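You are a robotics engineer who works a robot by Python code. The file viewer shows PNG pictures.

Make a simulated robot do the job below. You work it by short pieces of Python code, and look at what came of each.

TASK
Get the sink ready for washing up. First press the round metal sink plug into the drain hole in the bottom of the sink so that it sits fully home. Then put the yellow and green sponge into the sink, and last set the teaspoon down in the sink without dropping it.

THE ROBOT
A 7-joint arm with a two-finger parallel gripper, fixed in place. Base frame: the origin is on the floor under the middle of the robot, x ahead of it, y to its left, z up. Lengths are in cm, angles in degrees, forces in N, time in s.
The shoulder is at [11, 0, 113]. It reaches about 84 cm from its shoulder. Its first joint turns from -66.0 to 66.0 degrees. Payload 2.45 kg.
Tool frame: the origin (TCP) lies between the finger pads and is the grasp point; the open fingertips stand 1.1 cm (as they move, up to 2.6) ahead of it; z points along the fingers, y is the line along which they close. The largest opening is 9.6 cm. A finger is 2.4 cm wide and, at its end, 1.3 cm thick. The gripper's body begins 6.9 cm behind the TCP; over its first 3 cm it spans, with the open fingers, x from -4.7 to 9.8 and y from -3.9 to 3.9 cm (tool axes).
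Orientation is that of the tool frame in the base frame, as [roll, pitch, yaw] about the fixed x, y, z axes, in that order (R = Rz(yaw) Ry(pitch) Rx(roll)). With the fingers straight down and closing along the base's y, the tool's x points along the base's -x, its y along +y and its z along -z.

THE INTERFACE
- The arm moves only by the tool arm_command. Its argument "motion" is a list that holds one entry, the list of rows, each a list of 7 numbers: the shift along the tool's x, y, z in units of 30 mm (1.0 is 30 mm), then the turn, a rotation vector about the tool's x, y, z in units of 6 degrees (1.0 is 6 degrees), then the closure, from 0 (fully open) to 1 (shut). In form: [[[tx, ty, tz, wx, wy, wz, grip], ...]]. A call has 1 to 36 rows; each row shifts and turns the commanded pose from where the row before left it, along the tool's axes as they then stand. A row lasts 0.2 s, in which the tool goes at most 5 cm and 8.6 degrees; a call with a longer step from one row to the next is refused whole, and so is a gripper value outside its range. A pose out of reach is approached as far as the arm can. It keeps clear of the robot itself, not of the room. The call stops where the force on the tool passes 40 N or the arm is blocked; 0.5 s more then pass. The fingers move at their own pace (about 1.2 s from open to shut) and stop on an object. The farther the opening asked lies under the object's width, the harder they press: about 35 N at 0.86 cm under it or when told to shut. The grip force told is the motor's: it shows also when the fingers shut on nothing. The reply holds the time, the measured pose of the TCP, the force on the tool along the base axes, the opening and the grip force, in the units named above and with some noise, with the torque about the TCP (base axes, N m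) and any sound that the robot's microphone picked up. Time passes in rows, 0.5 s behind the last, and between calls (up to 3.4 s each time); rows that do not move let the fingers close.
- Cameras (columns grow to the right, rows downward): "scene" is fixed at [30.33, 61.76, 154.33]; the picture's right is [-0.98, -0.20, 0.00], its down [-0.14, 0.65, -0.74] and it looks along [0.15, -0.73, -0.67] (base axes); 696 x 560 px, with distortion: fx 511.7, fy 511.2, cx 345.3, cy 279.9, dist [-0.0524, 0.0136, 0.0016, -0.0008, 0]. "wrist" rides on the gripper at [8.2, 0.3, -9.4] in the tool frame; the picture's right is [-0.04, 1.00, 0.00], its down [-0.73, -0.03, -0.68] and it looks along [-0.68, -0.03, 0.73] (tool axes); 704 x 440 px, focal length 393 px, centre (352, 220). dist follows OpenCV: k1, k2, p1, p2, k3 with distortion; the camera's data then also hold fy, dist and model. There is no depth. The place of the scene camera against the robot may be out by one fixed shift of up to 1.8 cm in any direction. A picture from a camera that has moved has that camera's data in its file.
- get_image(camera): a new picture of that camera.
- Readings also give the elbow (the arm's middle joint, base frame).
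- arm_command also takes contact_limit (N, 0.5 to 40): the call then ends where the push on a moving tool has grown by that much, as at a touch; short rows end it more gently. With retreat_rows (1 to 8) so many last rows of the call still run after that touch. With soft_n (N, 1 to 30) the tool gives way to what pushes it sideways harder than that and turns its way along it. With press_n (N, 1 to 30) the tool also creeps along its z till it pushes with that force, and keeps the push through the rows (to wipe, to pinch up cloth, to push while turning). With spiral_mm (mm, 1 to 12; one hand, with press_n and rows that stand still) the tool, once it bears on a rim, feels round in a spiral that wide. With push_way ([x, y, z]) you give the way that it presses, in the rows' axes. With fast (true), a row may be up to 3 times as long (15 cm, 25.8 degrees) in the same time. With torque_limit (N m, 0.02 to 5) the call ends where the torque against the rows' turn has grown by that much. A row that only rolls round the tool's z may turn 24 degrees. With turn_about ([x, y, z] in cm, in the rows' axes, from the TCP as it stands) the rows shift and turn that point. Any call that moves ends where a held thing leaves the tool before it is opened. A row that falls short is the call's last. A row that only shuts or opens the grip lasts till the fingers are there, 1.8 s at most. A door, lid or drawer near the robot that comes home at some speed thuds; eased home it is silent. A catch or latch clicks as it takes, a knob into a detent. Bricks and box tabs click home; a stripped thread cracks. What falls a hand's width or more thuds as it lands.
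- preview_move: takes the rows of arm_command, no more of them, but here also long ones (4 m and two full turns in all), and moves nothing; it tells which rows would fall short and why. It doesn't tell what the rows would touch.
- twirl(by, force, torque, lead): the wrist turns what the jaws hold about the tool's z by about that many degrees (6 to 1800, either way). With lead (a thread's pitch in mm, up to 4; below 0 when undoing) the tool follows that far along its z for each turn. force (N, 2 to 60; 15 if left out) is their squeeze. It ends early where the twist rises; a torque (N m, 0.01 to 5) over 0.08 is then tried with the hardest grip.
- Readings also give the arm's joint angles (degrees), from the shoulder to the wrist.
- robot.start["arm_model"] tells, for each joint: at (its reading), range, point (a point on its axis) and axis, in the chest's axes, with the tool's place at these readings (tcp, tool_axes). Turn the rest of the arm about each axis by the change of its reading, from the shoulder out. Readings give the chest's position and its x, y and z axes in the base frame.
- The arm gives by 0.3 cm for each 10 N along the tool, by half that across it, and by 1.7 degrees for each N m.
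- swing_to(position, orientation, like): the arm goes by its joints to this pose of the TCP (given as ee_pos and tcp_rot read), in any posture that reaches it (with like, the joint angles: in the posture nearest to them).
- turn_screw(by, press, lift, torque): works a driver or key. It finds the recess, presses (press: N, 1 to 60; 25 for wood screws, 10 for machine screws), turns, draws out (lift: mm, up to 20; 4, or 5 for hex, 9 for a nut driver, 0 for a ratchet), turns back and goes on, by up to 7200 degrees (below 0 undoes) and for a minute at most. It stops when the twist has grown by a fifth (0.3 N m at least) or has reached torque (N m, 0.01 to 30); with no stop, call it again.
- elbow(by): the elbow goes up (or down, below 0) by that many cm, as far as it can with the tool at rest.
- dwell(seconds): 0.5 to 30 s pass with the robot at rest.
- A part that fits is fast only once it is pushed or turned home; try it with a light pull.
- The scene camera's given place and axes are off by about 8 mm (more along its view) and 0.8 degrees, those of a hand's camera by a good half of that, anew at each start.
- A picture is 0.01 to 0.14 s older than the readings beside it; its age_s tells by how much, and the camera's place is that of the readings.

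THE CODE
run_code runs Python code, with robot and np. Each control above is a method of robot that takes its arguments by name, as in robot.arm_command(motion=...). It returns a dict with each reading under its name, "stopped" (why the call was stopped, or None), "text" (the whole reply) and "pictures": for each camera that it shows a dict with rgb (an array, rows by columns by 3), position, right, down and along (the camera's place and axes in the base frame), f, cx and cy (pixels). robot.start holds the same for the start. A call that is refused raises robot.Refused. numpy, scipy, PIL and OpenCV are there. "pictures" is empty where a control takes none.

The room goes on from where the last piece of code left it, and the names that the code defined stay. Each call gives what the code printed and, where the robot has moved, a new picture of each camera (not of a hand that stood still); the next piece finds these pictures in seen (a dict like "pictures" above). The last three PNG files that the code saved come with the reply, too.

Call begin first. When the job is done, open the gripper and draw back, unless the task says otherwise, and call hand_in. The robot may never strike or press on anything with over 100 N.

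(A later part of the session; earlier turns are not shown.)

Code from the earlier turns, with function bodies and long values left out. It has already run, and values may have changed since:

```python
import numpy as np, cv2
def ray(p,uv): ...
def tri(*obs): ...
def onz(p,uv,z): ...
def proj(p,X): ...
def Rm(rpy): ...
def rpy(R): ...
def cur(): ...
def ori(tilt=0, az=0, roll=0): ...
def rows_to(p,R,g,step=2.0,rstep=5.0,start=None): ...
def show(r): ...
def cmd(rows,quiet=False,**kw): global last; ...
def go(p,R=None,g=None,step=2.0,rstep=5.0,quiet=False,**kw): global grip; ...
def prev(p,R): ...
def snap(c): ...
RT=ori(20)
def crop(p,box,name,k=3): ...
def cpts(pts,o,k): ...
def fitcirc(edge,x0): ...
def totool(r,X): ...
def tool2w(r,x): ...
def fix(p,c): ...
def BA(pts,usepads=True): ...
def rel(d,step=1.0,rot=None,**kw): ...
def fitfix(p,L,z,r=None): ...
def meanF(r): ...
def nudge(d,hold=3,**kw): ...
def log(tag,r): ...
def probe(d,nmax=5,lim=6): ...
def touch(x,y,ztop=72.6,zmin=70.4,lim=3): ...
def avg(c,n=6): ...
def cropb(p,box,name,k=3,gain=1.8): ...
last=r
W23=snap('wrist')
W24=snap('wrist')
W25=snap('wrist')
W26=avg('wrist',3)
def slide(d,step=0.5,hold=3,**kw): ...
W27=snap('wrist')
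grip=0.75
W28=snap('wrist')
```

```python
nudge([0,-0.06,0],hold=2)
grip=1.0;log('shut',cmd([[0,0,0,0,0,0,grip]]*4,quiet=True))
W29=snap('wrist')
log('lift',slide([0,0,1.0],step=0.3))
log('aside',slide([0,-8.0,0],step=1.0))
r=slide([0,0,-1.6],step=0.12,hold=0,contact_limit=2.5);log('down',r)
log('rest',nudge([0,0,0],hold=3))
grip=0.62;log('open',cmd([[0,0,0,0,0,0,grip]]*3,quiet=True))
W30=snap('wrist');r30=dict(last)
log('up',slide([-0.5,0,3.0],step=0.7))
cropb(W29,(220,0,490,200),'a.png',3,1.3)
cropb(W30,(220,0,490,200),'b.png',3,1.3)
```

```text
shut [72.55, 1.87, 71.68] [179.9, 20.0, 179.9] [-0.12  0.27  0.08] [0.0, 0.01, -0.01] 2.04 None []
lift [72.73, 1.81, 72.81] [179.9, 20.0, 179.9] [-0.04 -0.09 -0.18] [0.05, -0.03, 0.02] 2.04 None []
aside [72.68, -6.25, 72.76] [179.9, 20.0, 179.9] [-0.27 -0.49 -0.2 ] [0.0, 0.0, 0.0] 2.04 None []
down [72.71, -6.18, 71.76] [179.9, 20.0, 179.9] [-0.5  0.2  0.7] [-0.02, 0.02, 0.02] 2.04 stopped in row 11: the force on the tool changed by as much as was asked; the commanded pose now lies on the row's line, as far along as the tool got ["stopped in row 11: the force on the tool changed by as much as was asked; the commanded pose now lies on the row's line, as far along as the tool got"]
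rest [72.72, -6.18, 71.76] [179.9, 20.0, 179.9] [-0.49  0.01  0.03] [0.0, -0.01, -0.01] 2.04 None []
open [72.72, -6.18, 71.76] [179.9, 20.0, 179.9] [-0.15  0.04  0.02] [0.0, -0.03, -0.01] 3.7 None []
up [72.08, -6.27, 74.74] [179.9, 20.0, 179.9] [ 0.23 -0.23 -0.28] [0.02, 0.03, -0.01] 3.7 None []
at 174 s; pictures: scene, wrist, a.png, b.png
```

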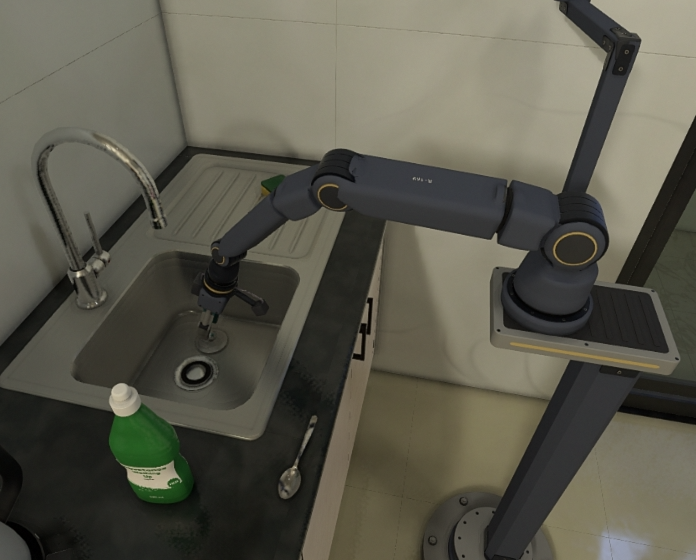

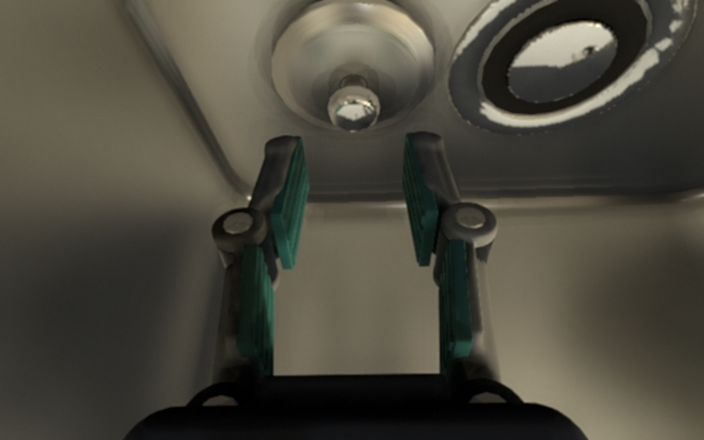

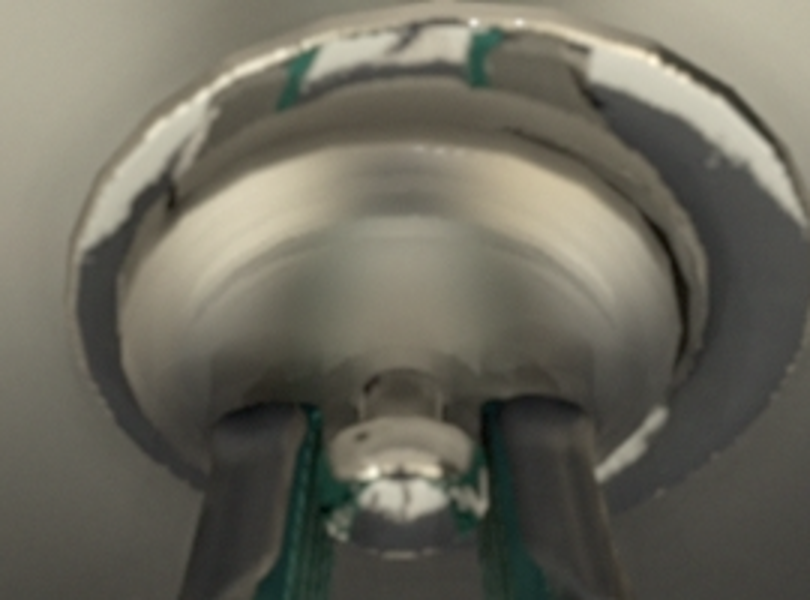

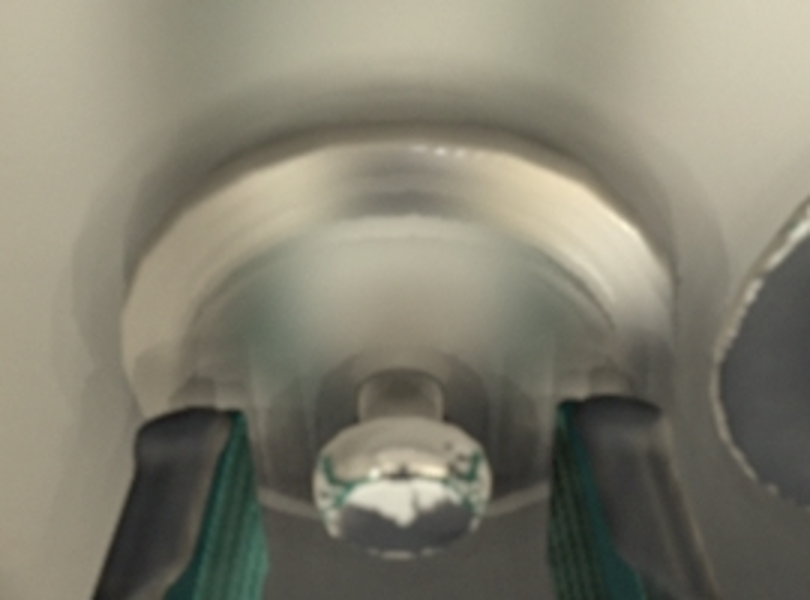

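```python
grip=1.0;cmd([[0,0,0,0,0,0,grip]]*2,quiet=True)
go([73.1,2.45,74.5],RT,step=1.0,quiet=True)
def ftouch(x,y,ztop=71.6,zmin=69.3):
    go([x,y,ztop],RT,step=0.8,quiet=True,contact_limit=5)
    r=go([x,y,zmin],RT,step=0.12,quiet=True,contact_limit=2.5)
    s=r['stopped']
    r=nudge([0,0,-0.12],hold=4);log('touch %.1f %.1f %s'%(x,y,bool(s)),r)
    W=snap('wrist')
    go([x,y,ztop],RT,step=1.0,quiet=True)
    return W
Wf1=ftouch(73.1,2.45)
Wf2=ftouch(70.6,2.45)
Wf3=ftouch(72.6,9.5)
cropb(Wf1,(200,20,510,240),'a.png',3,1.3)
cropb(Wf2,(200,20,510,240),'b.png',3,1.3)
```

```text
touch 73.1 2.5 True [72.99, 2.41, 70.68] [179.9, 20.0, 179.9] [-0.71  0.39  2.52] [0.02, 0.04, 0.0] 0.03 None []
touch 70.6 2.5 True [70.73, 2.44, 70.73] [179.8, 20.1, 179.8] [-0.7  -0.01  2.43] [-0.04, 0.04, -0.04] 0.03 None []
touch 72.6 9.5 True [72.61, 9.64, 70.74] [-179.9, 19.8, -179.8] [-0.54 -0.08  2.52] [0.03, 0.03, 0.01] 0.03 None []
at 196 s; pictures: scene, wrist, a.png, b.png
```

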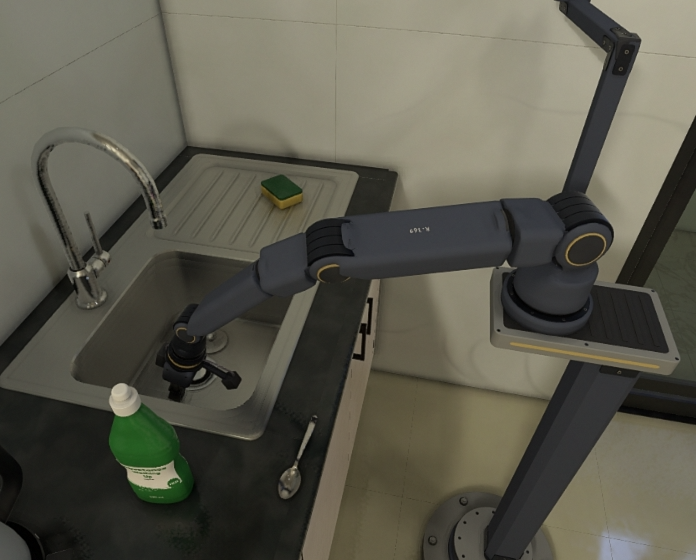

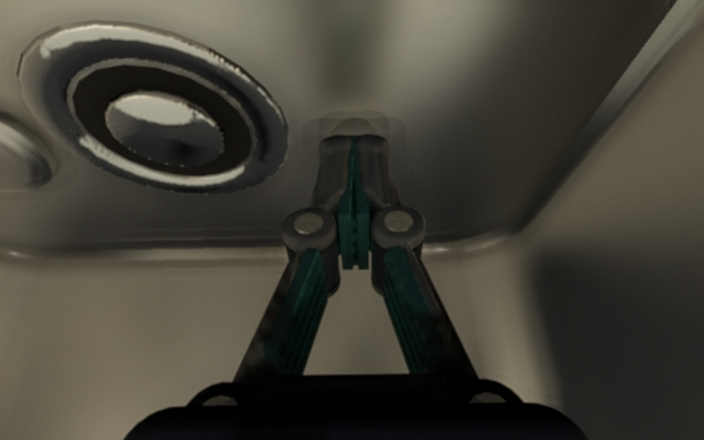

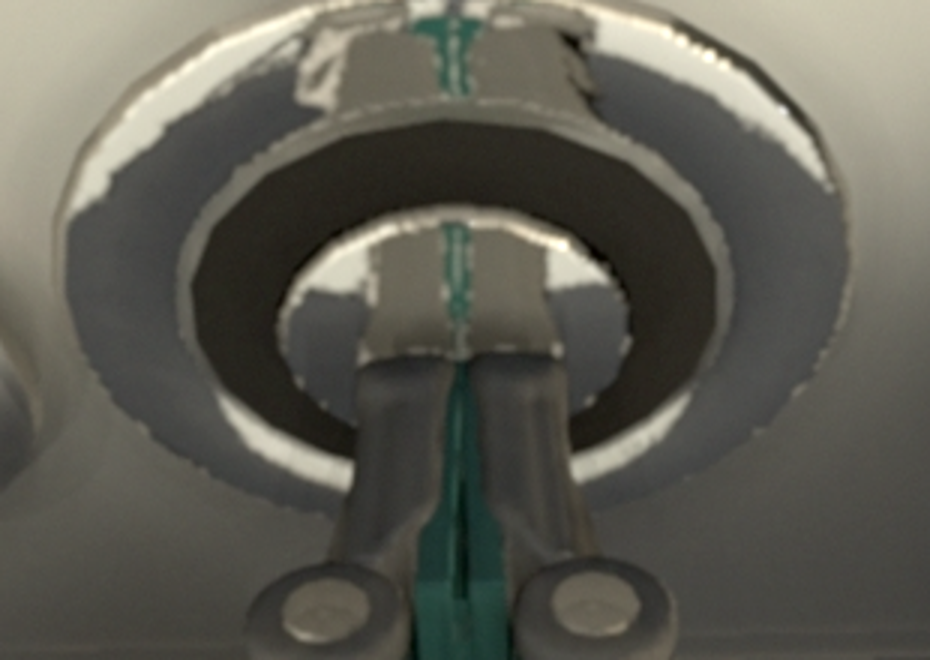

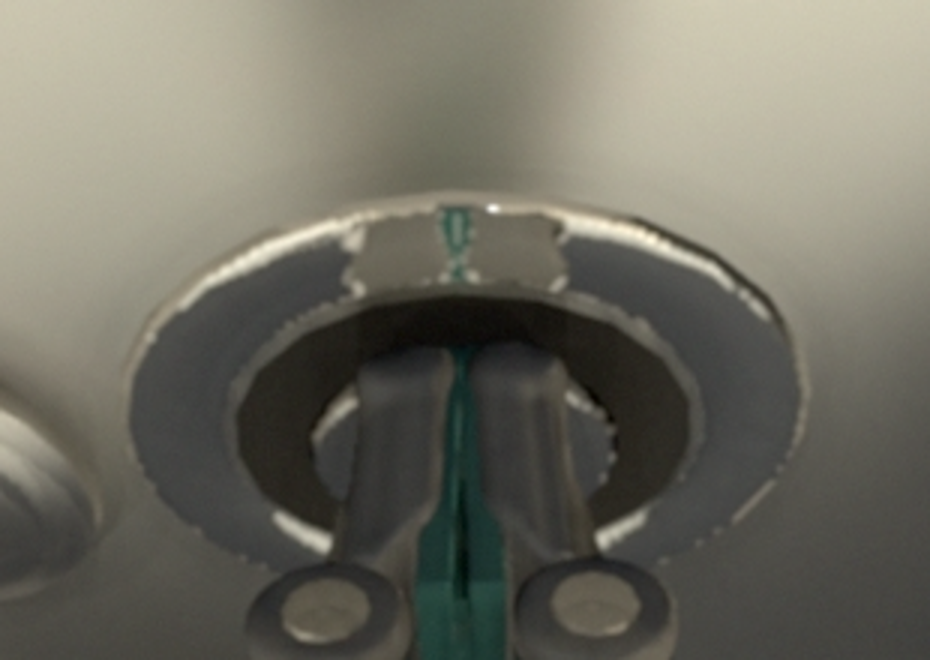

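```python
go([72.2,9.5,74.7],RT,step=1.0,quiet=True)
grip=0.62
go([72.15,-6.22,74.7],RT,step=1.2,quiet=True)
log('above',nudge([0,0,0]))
log('down',slide([0.5,0,-2.95],step=0.4,contact_limit=3))
W31=snap('wrist')
cropb(W31,(220,0,490,200),'a.png',3,1.3)
```

```text
above [72.04, -6.16, 74.65] [180.0, 20.3, 179.8] [-0.32  0.24  0.25] [0.01, 0.02, 0.01] 3.57 None []
down [72.47, -6.37, 71.69] [180.0, 20.3, 179.8] [-0.04  0.23 -0.1 ] [-0.02, 0.0, 0.0] 3.57 None []
at 204 s; pictures: scene, wrist, a.png
```

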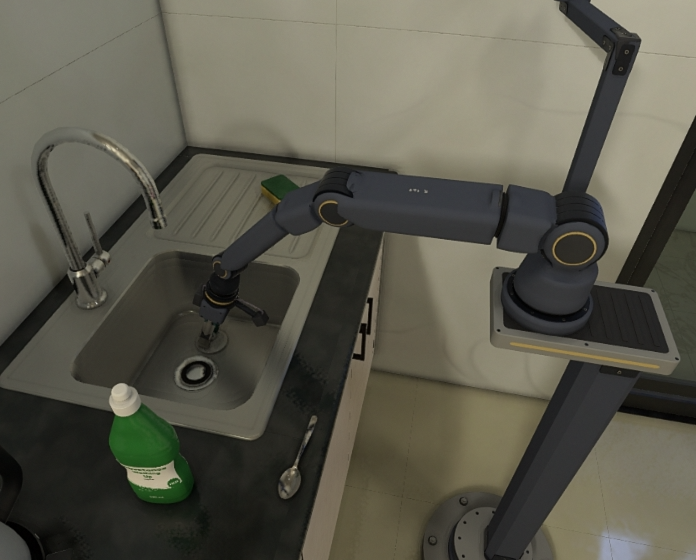

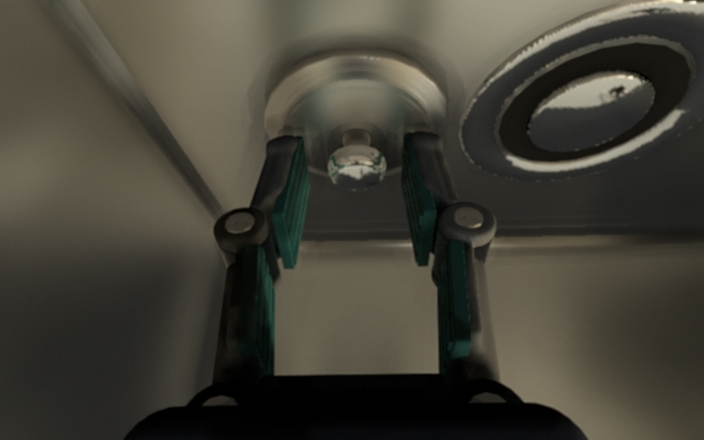

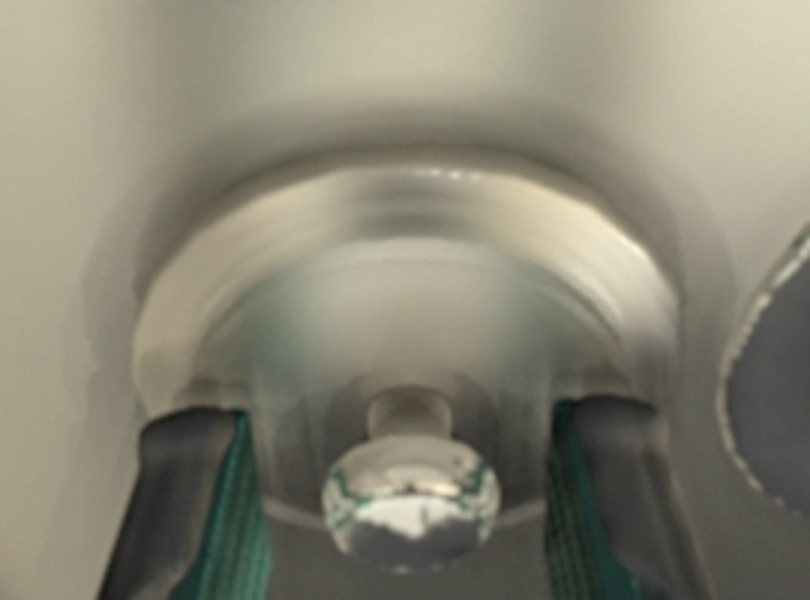

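```python
nudge([0.18,0.1,0.08],hold=2)
grip=0.75;cmd([[0,0,0,0,0,0,grip]]*2,quiet=True)
grip=1.0;log('shut',cmd([[0,0,0,0,0,0,grip]]*4,quiet=True))
log('lift',slide([0,0,1.0],step=0.3))
log('over',slide([0,8.62,0],step=1.0))
r=slide([0,0,-1.6],step=0.12,hold=0,contact_limit=2.5);log('down',r)
log('rest',nudge([0,0,0],hold=3))
W32=avg('wrist',3);S32=avg('scene',5)
cropb(W32,(220,0,490,200),'a.png',4,1.3)
cropb(S32,(166,348,226,398),'b.png',18,1.6)
```

```text
shut [72.73, -6.1, 71.65] [-179.9, 20.0, 179.8] [ 0.08 -0.08  0.19] [0.03, 0.0, 0.01] 2.04 None []
lift [72.72, -6.06, 72.66] [-179.9, 20.0, 179.8] [ 0.08  0.26 -0.28] [0.0, -0.04, 0.03] 2.04 None []
over [72.69, 2.5, 72.73] [-179.9, 20.0, 179.8] [-0.21  0.27 -0.8 ] [0.01, 0.0, -0.04] 2.04 None []
down [72.83, 2.48, 71.74] [-179.9, 20.0, 179.8] [ 0.  -0.1 -0.5] [-0.04, -0.03, 0.0] 2.04 stopped in row 10: the force on the tool changed by as much as was asked; the commanded pose now lies on the row's line, as far along as the tool got ["stopped in row 10: the force on the tool changed by as much as was asked; the commanded pose now lies on the row's line, as far along as the tool got"]
rest [72.84, 2.48, 71.74] [-179.9, 20.0, 179.8] [-0.34  0.11 -0.24] [-0.01, 0.01, -0.01] 2.04 None []
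at 215 s; pictures: scene, wrist, a.png, b.png
```

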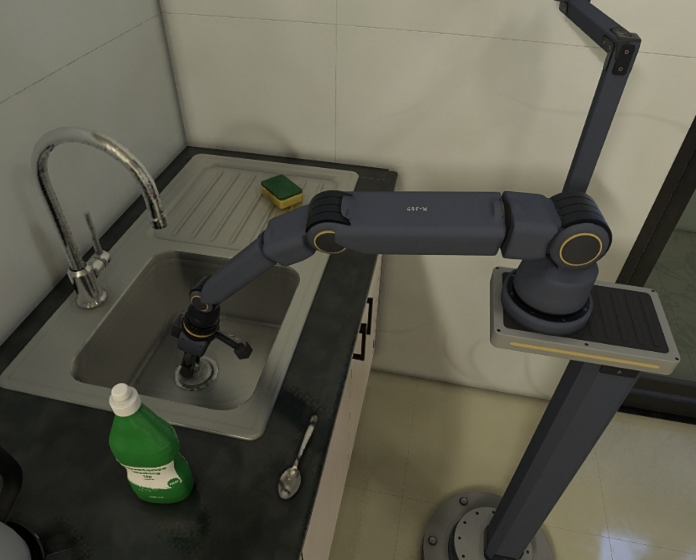

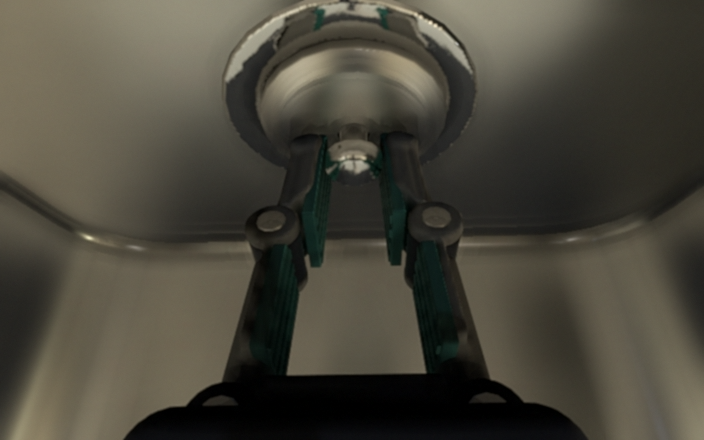

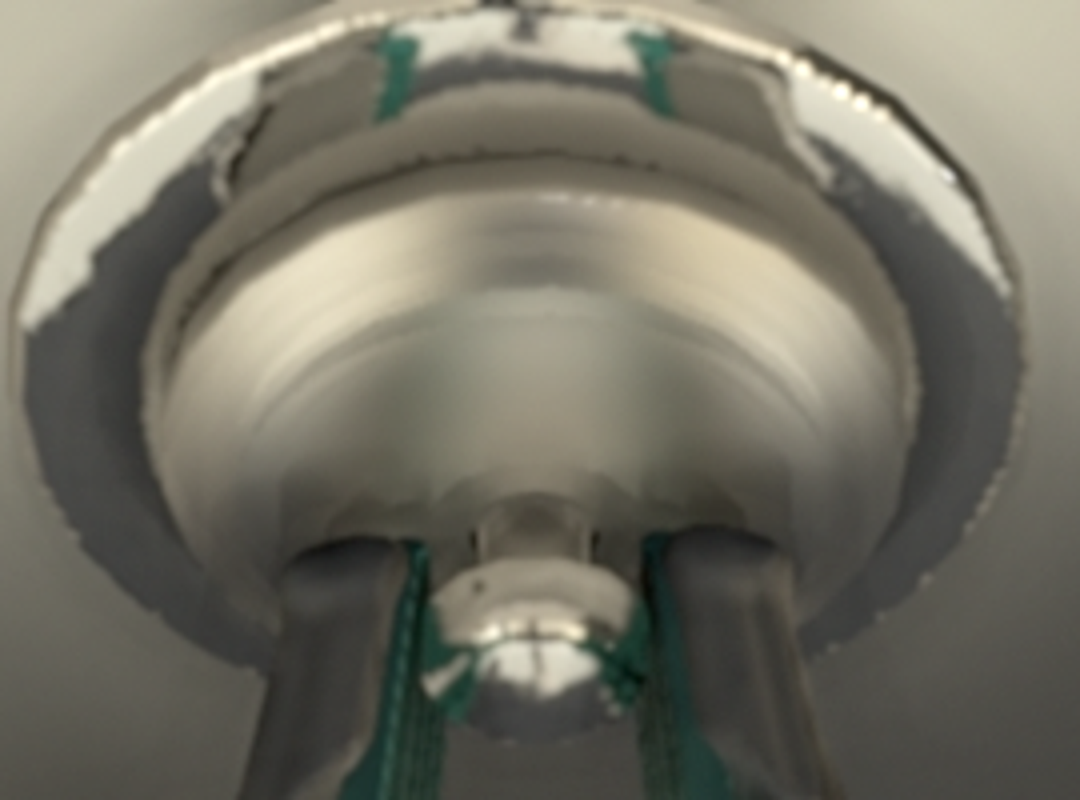

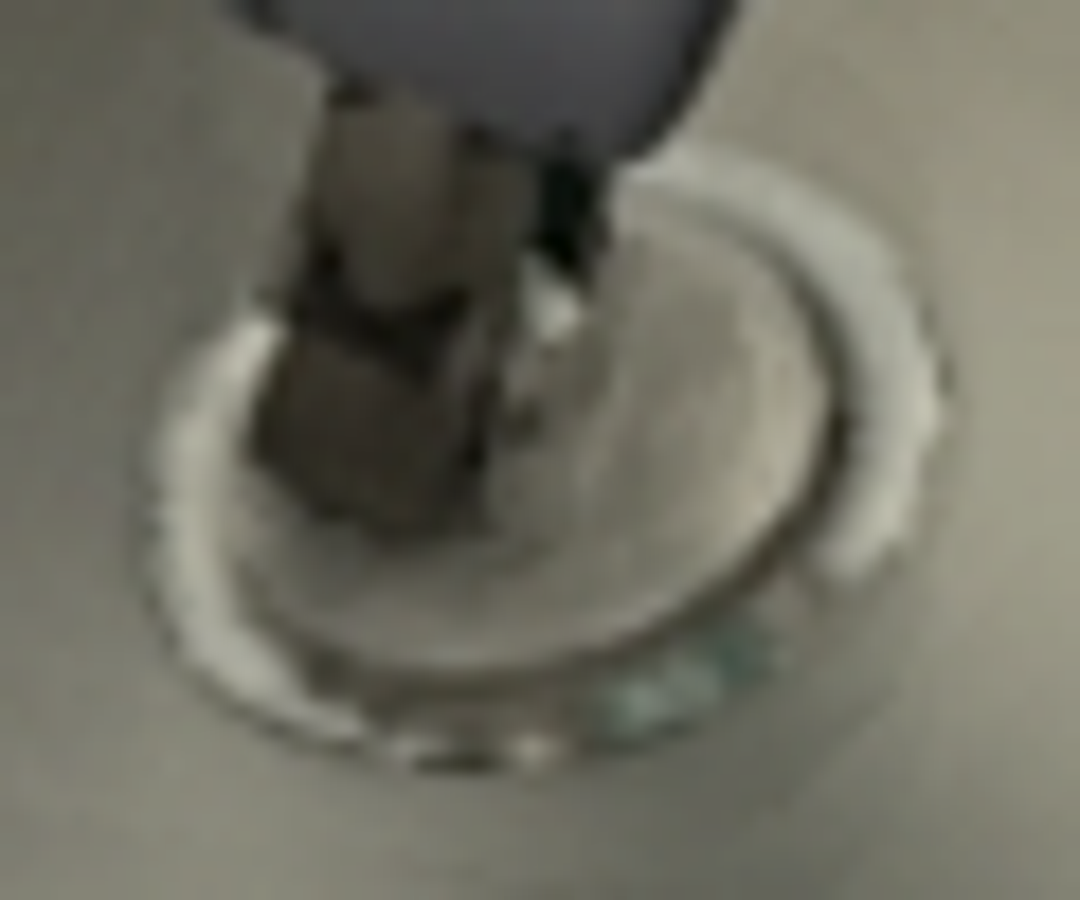

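```python
nudge([0,0,0.15],hold=2);nudge([-0.15,-0.09,0],hold=2)
log('down',nudge([0,0,-0.2],hold=4))
if meanF(last)[2]<0.3: log('down',nudge([0,0,-0.06],hold=4))
W33=snap('wrist');r33=dict(last)
grip=0.66;log('open',cmd([[0,0,0,0,0,0,grip]]*3,quiet=True))
W34=snap('wrist')
log('up',slide([-0.8,0,2.4],step=0.6))
W35=avg('wrist',3)
cropb(W33,(220,0,490,200),'a.png',3,1.3)
cropb(W34,(220,0,490,200),'b.png',3,1.3)
cropb(W35,(220,0,490,200),'c.png',4,1.3)
```

```text
down [72.64, 2.42, 71.76] [-179.9, 20.0, 179.8] [-0.25  0.12  0.73] [-0.03, -0.01, -0.01] 2.04 None []
open [72.62, 2.38, 71.68] [-179.9, 20.0, 179.8] [-0.23 -0.22  0.58] [0.01, 0.0, 0.0] 3.27 None []
up [71.93, 2.34, 73.98] [-179.9, 20.0, 179.8] [-0.04 -0.02 -0.28] [0.01, 0.03, 0.0] 3.27 None []
at 220 s; pictures: scene, wrist, a.png, b.png, c.png
```

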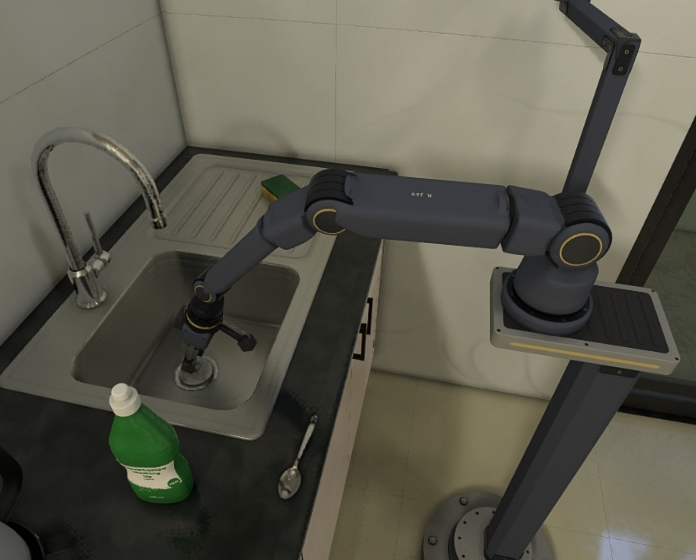

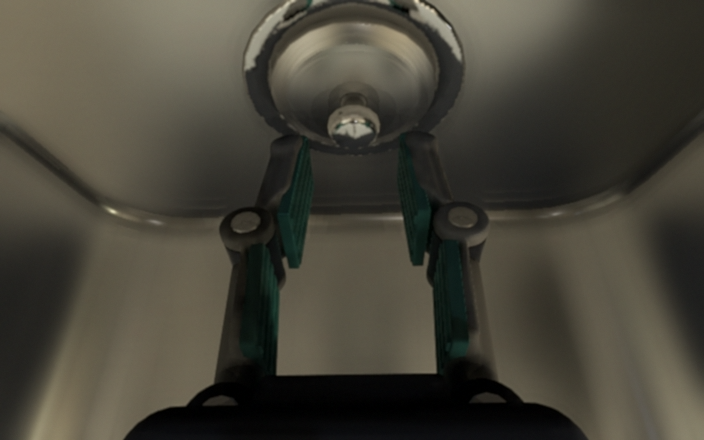

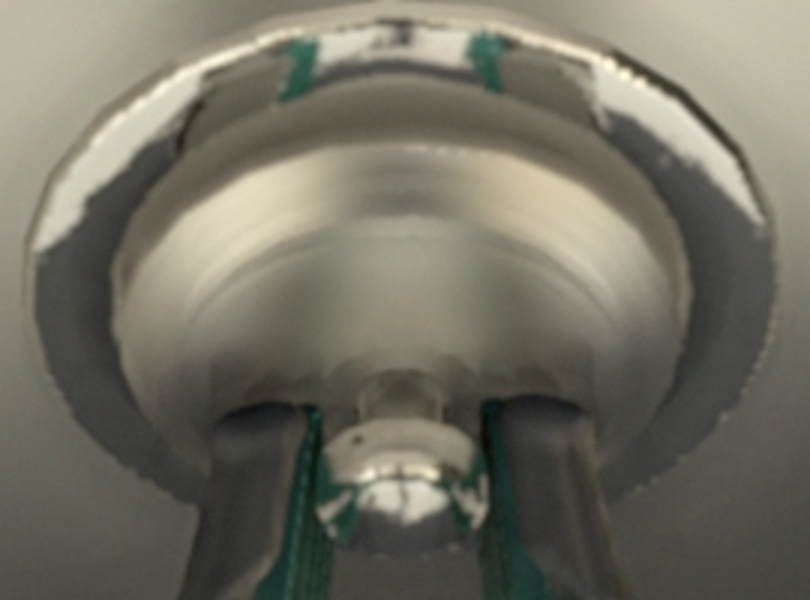

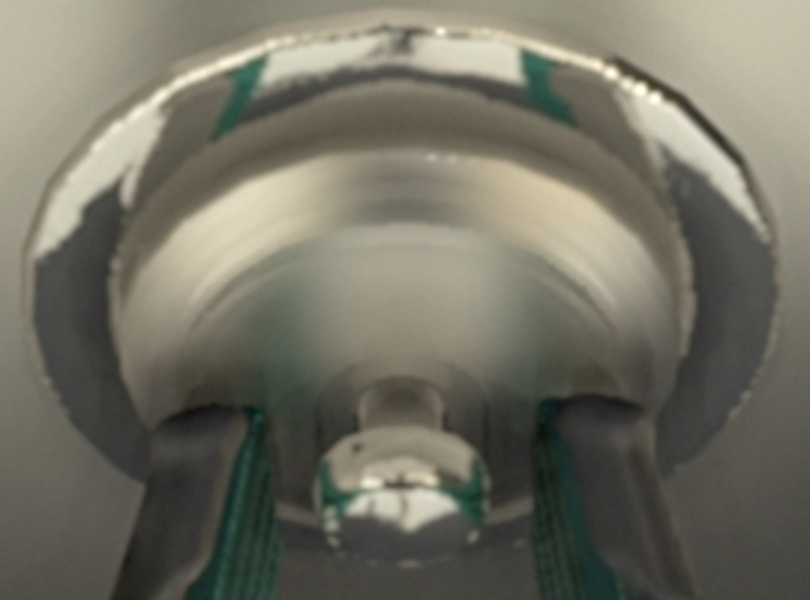

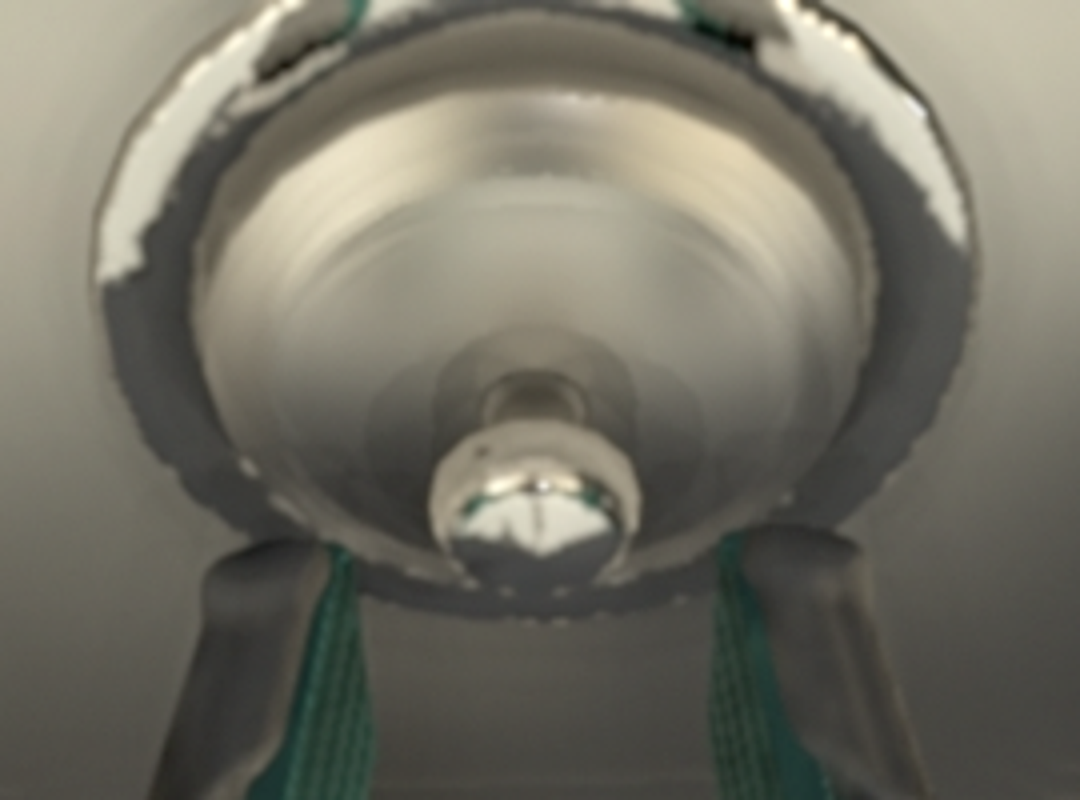

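```python
slide([-0.3,0.05,0.6],hold=0)
grip=1.0;log('shut',cmd([[0,0,0,0,0,0,grip]]*2,quiet=True))
r=slide([0,0,-2.2],step=0.12,hold=0,contact_limit=2.5);log('down',r)
W36=snap('wrist')
if r['stopped']:
    for i in range(10):
        r=nudge([-0.07,0,-0.2],hold=4);log(i,r)
        if meanF(r)[2]>29 or r['stopped']: break
W37=snap('wrist')
cropb(W36,(220,0,490,200),'a.png',3,1.3)
cropb(W37,(220,0,490,200),'b.png',3,1.3)
```

```text
shut [71.53, 2.46, 74.63] [180.0, 20.0, 179.8] [ 0.11 -0.04 -0.08] [-0.04, 0.0, 0.0] 0.0 None []
down [71.37, 2.47, 73.26] [-180.0, 20.0, 179.8] [ 0.2 -0.9  0.3] [0.04, 0.0, 0.01] 0.0 stopped in row 14: the force on the tool changed by as much as was asked; the commanded pose now lies on the row's line, as far along as the tool got ["stopped in row 14: the force on the tool changed by as much as was asked; the commanded pose now lies on the row's line, as far along as the tool got"]
0 [71.34, 2.47, 73.23] [-179.9, 20.2, 179.8] [-0.12  0.19  3.1 ] [-0.03, 0.0, 0.02] 0.0 None []
1 [71.34, 2.47, 73.22] [-179.9, 20.3, 179.8] [-0.05  0.16  5.49] [0.01, 0.01, 0.0] 0.0 None []
2 [71.33, 2.47, 73.21] [-179.9, 20.3, 179.8] [-1.05  0.52 11.59] [-0.01, -0.01, -0.02] 0.0 None []
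3 [71.32, 2.47, 73.21] [-179.8, 20.5, 179.8] [ 1.19 -0.56 12.86] [-0.01, 0.0, 0.0] 0.0 None []
4 [71.45, 2.45, 73.31] [-179.7, 20.5, 179.9] [-0.3  -0.82 16.63] [-0.07, -0.01, 0.0] 0.0 None []
5 [71.45, 2.45, 73.31] [-179.8, 20.6, 179.9] [-0.65  1.1  20.47] [-0.02, 0.01, -0.04] 0.0 None []
6 [71.44, 2.45, 73.31] [-179.8, 20.9, 179.9] [ 0.03 -0.46 23.93] [-0.02, -0.04, -0.03] 0.0 None []
7 [71.44, 2.45, 73.3] [-179.8, 20.9, 179.9] [-1.77 -0.2  28.01] [-0.09, 0.05, 0.0] 0.0 None []
8 [71.43, 2.45, 73.3] [-179.7, 21.0, 179.9] [-1.31  0.66 31.45] [-0.06, 0.06, 0.01] 0.0 None []
at 235 s; pictures: scene, wrist, a.png, b.png
```

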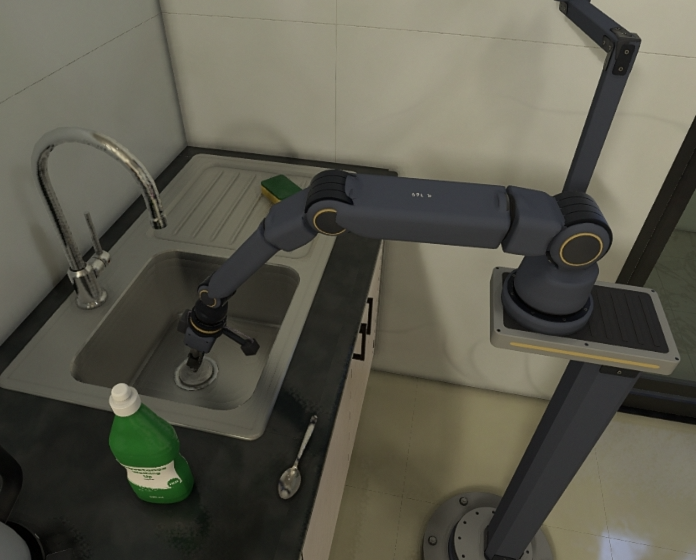

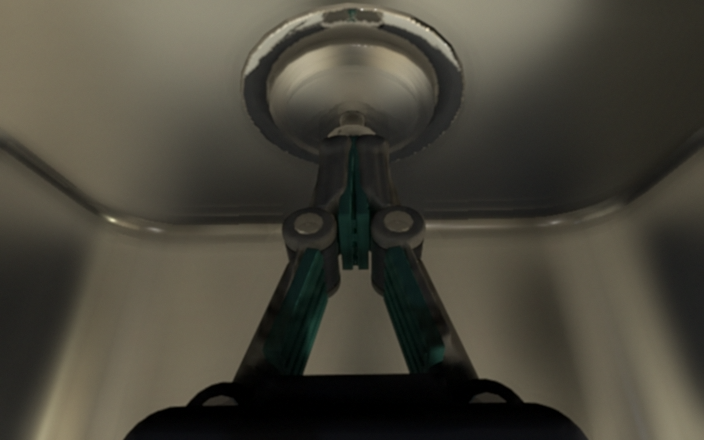

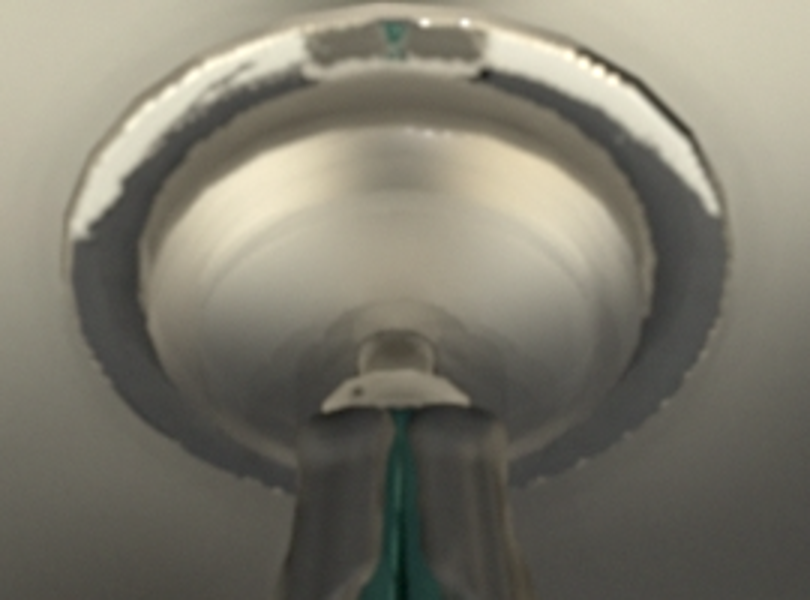

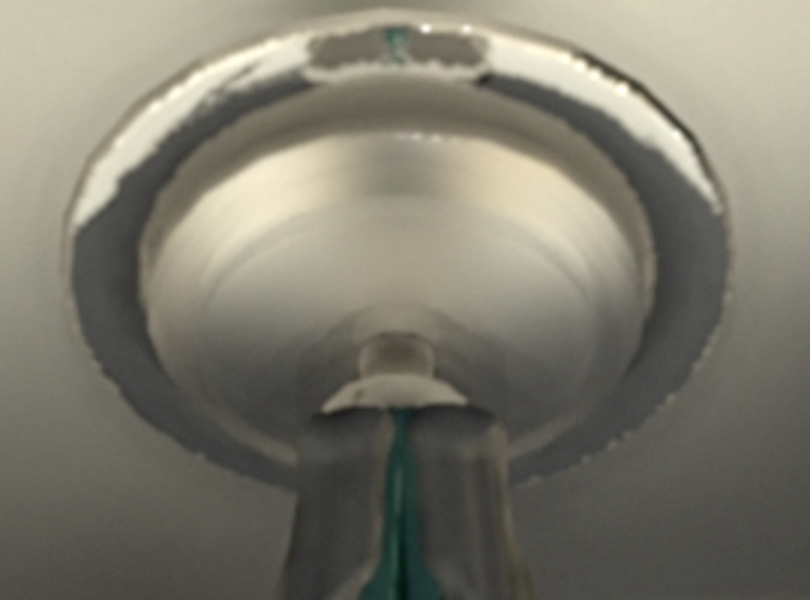

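```python
log('off',slide([0.63,0,1.8],step=0.3,hold=2))
log('up',slide([0,0,1.2],step=0.5,hold=0))
grip=0.66;cmd([[0,0,0,0,0,0,grip]]*2,quiet=True)
W38=snap('wrist')
go([72.0,2.4,74.0],RT,quiet=True)
log('above',nudge([0,0,0]))
log('down',slide([0.62,0,-2.2],step=0.3,contact_limit=3))
W39=snap('wrist')
cropb(W38,(220,0,490,200),'a.png',3,1.3)
cropb(W39,(220,0,490,200),'b.png',3,1.3)
```

```text
off [71.61, 2.55, 73.45] [-180.0, 19.9, 179.7] [-0.18 -0.38  0.83] [0.01, 0.01, 0.0] 0.0 None []
up [71.62, 2.61, 74.53] [180.0, 20.0, 179.8] [ 0.5 -0.3 -0.4] [0.02, 0.01, -0.01] 0.0 None []
above [71.88, 2.31, 73.96] [180.0, 20.1, 179.8] [-0.05  0.25 -0.05] [0.01, -0.03, 0.01] 3.28 None []
down [72.55, 2.17, 71.93] [180.0, 20.1, 179.8] [-0.11  0.   -0.27] [-0.04, -0.01, -0.03] 3.28 None []
at 243 s; pictures: scene, wrist, a.png, b.png
```

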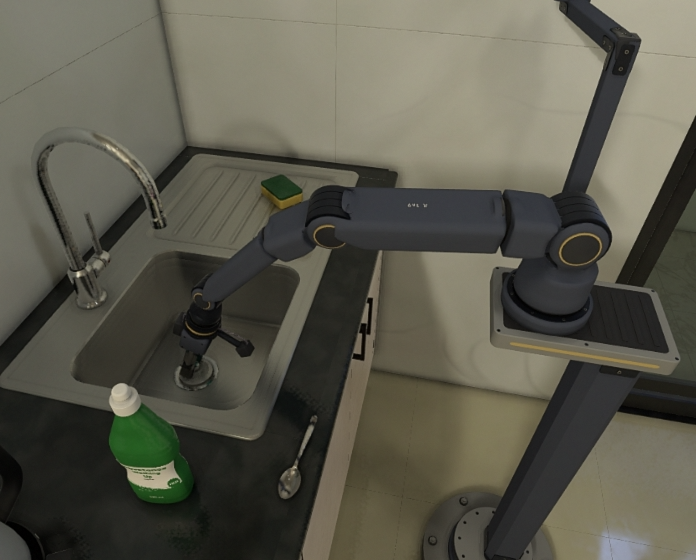

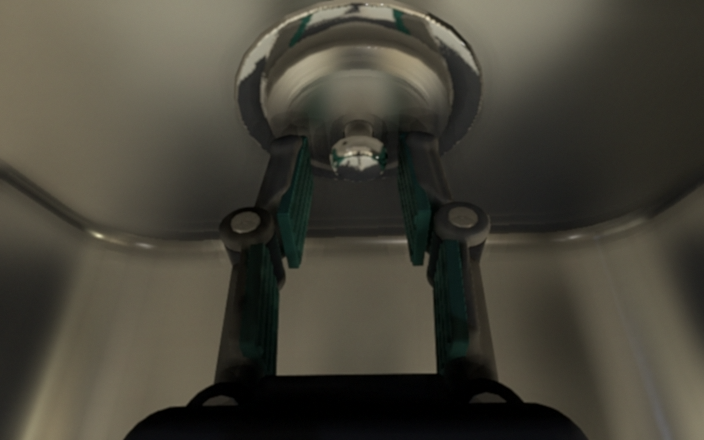

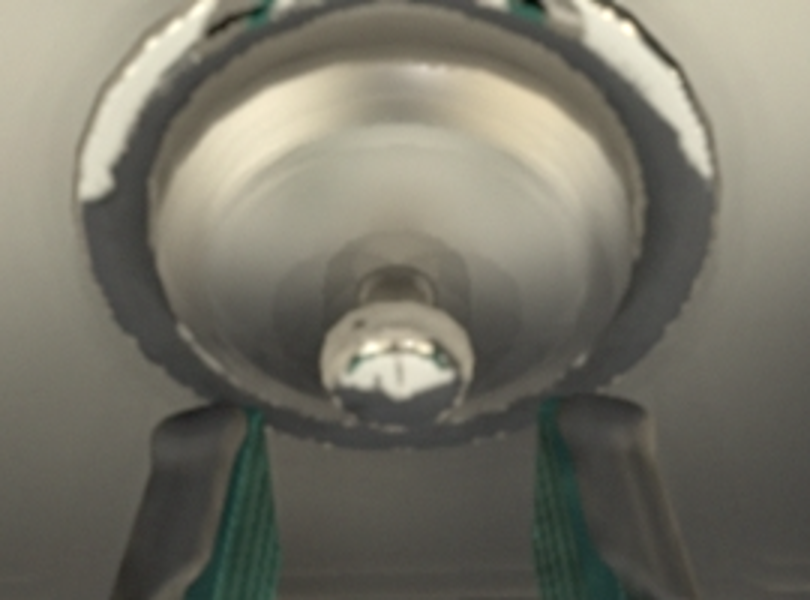

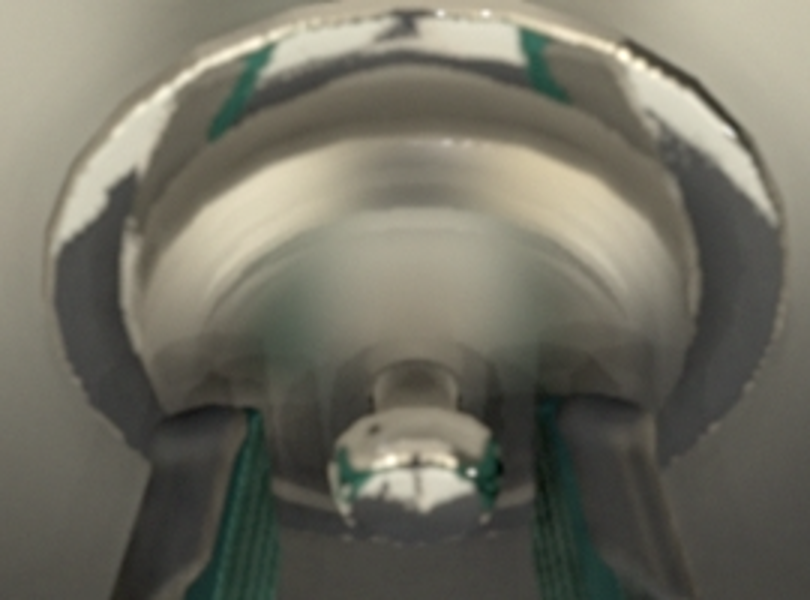

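```python
nudge([0.03,0.17,-0.15],hold=2)
grip=0.75;log('near',cmd([[0,0,0,0,0,0,grip]]*3,quiet=True))
grip=1.0;log('shut',cmd([[0,0,0,0,0,0,grip]]*5,quiet=True))
W40=snap('wrist')
for i in range(7):
    r=nudge([0,0,0.04],hold=6);log(i,r)
    if meanF(r)[2]<-2.2 or r['stopped']: break
npull=i+1
W41=snap('wrist')
cropb(W40,(220,0,490,200),'a.png',4,1.3)
cropb(W41,(220,0,490,200),'b.png',4,1.3)
```

```text
near [72.57, 2.31, 71.88] [180.0, 20.1, 179.8] [0.   0.11 0.  ] [0.0, -0.01, -0.01] 2.4 None []
shut [72.57, 2.31, 71.88] [-179.9, 20.1, 179.8] [-0.06 -0.27  0.05] [0.0, -0.01, 0.03] 2.01 None []
0 [72.57, 2.31, 71.88] [-179.9, 20.1, 179.8] [ 0.06 -0.16 -0.07] [-0.01, 0.02, -0.01] 2.01 None []
1 [72.5, 2.4, 71.84] [180.0, 20.1, 179.8] [ 0.29 -0.11 -0.01] [0.04, -0.05, 0.02] 2.01 None []
2 [72.51, 2.4, 71.84] [180.0, 20.1, 179.8] [ 0.    0.07 -0.14] [0.02, 0.01, 0.01] 2.01 None []
3 [72.38, 2.35, 71.91] [180.0, 20.1, 179.8] [-0.12 -0.35 -0.28] [0.0, 0.01, 0.03] 2.01 None []
4 [72.39, 2.35, 71.91] [180.0, 20.1, 179.8] [-0.16 -0.15  0.05] [-0.02, 0.02, 0.0] 2.01 None []
5 [72.38, 2.35, 71.91] [180.0, 20.1, 179.8] [-0.16 -0.28 -0.03] [-0.02, 0.01, 0.03] 2.01 None []
6 [72.51, 2.43, 72.03] [180.0, 20.1, 179.8] [-0.1  -0.22 -0.44] [-0.06, 0.0, -0.01] 2.01 None []
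at 258 s; pictures: scene, wrist, a.png, b.png
```

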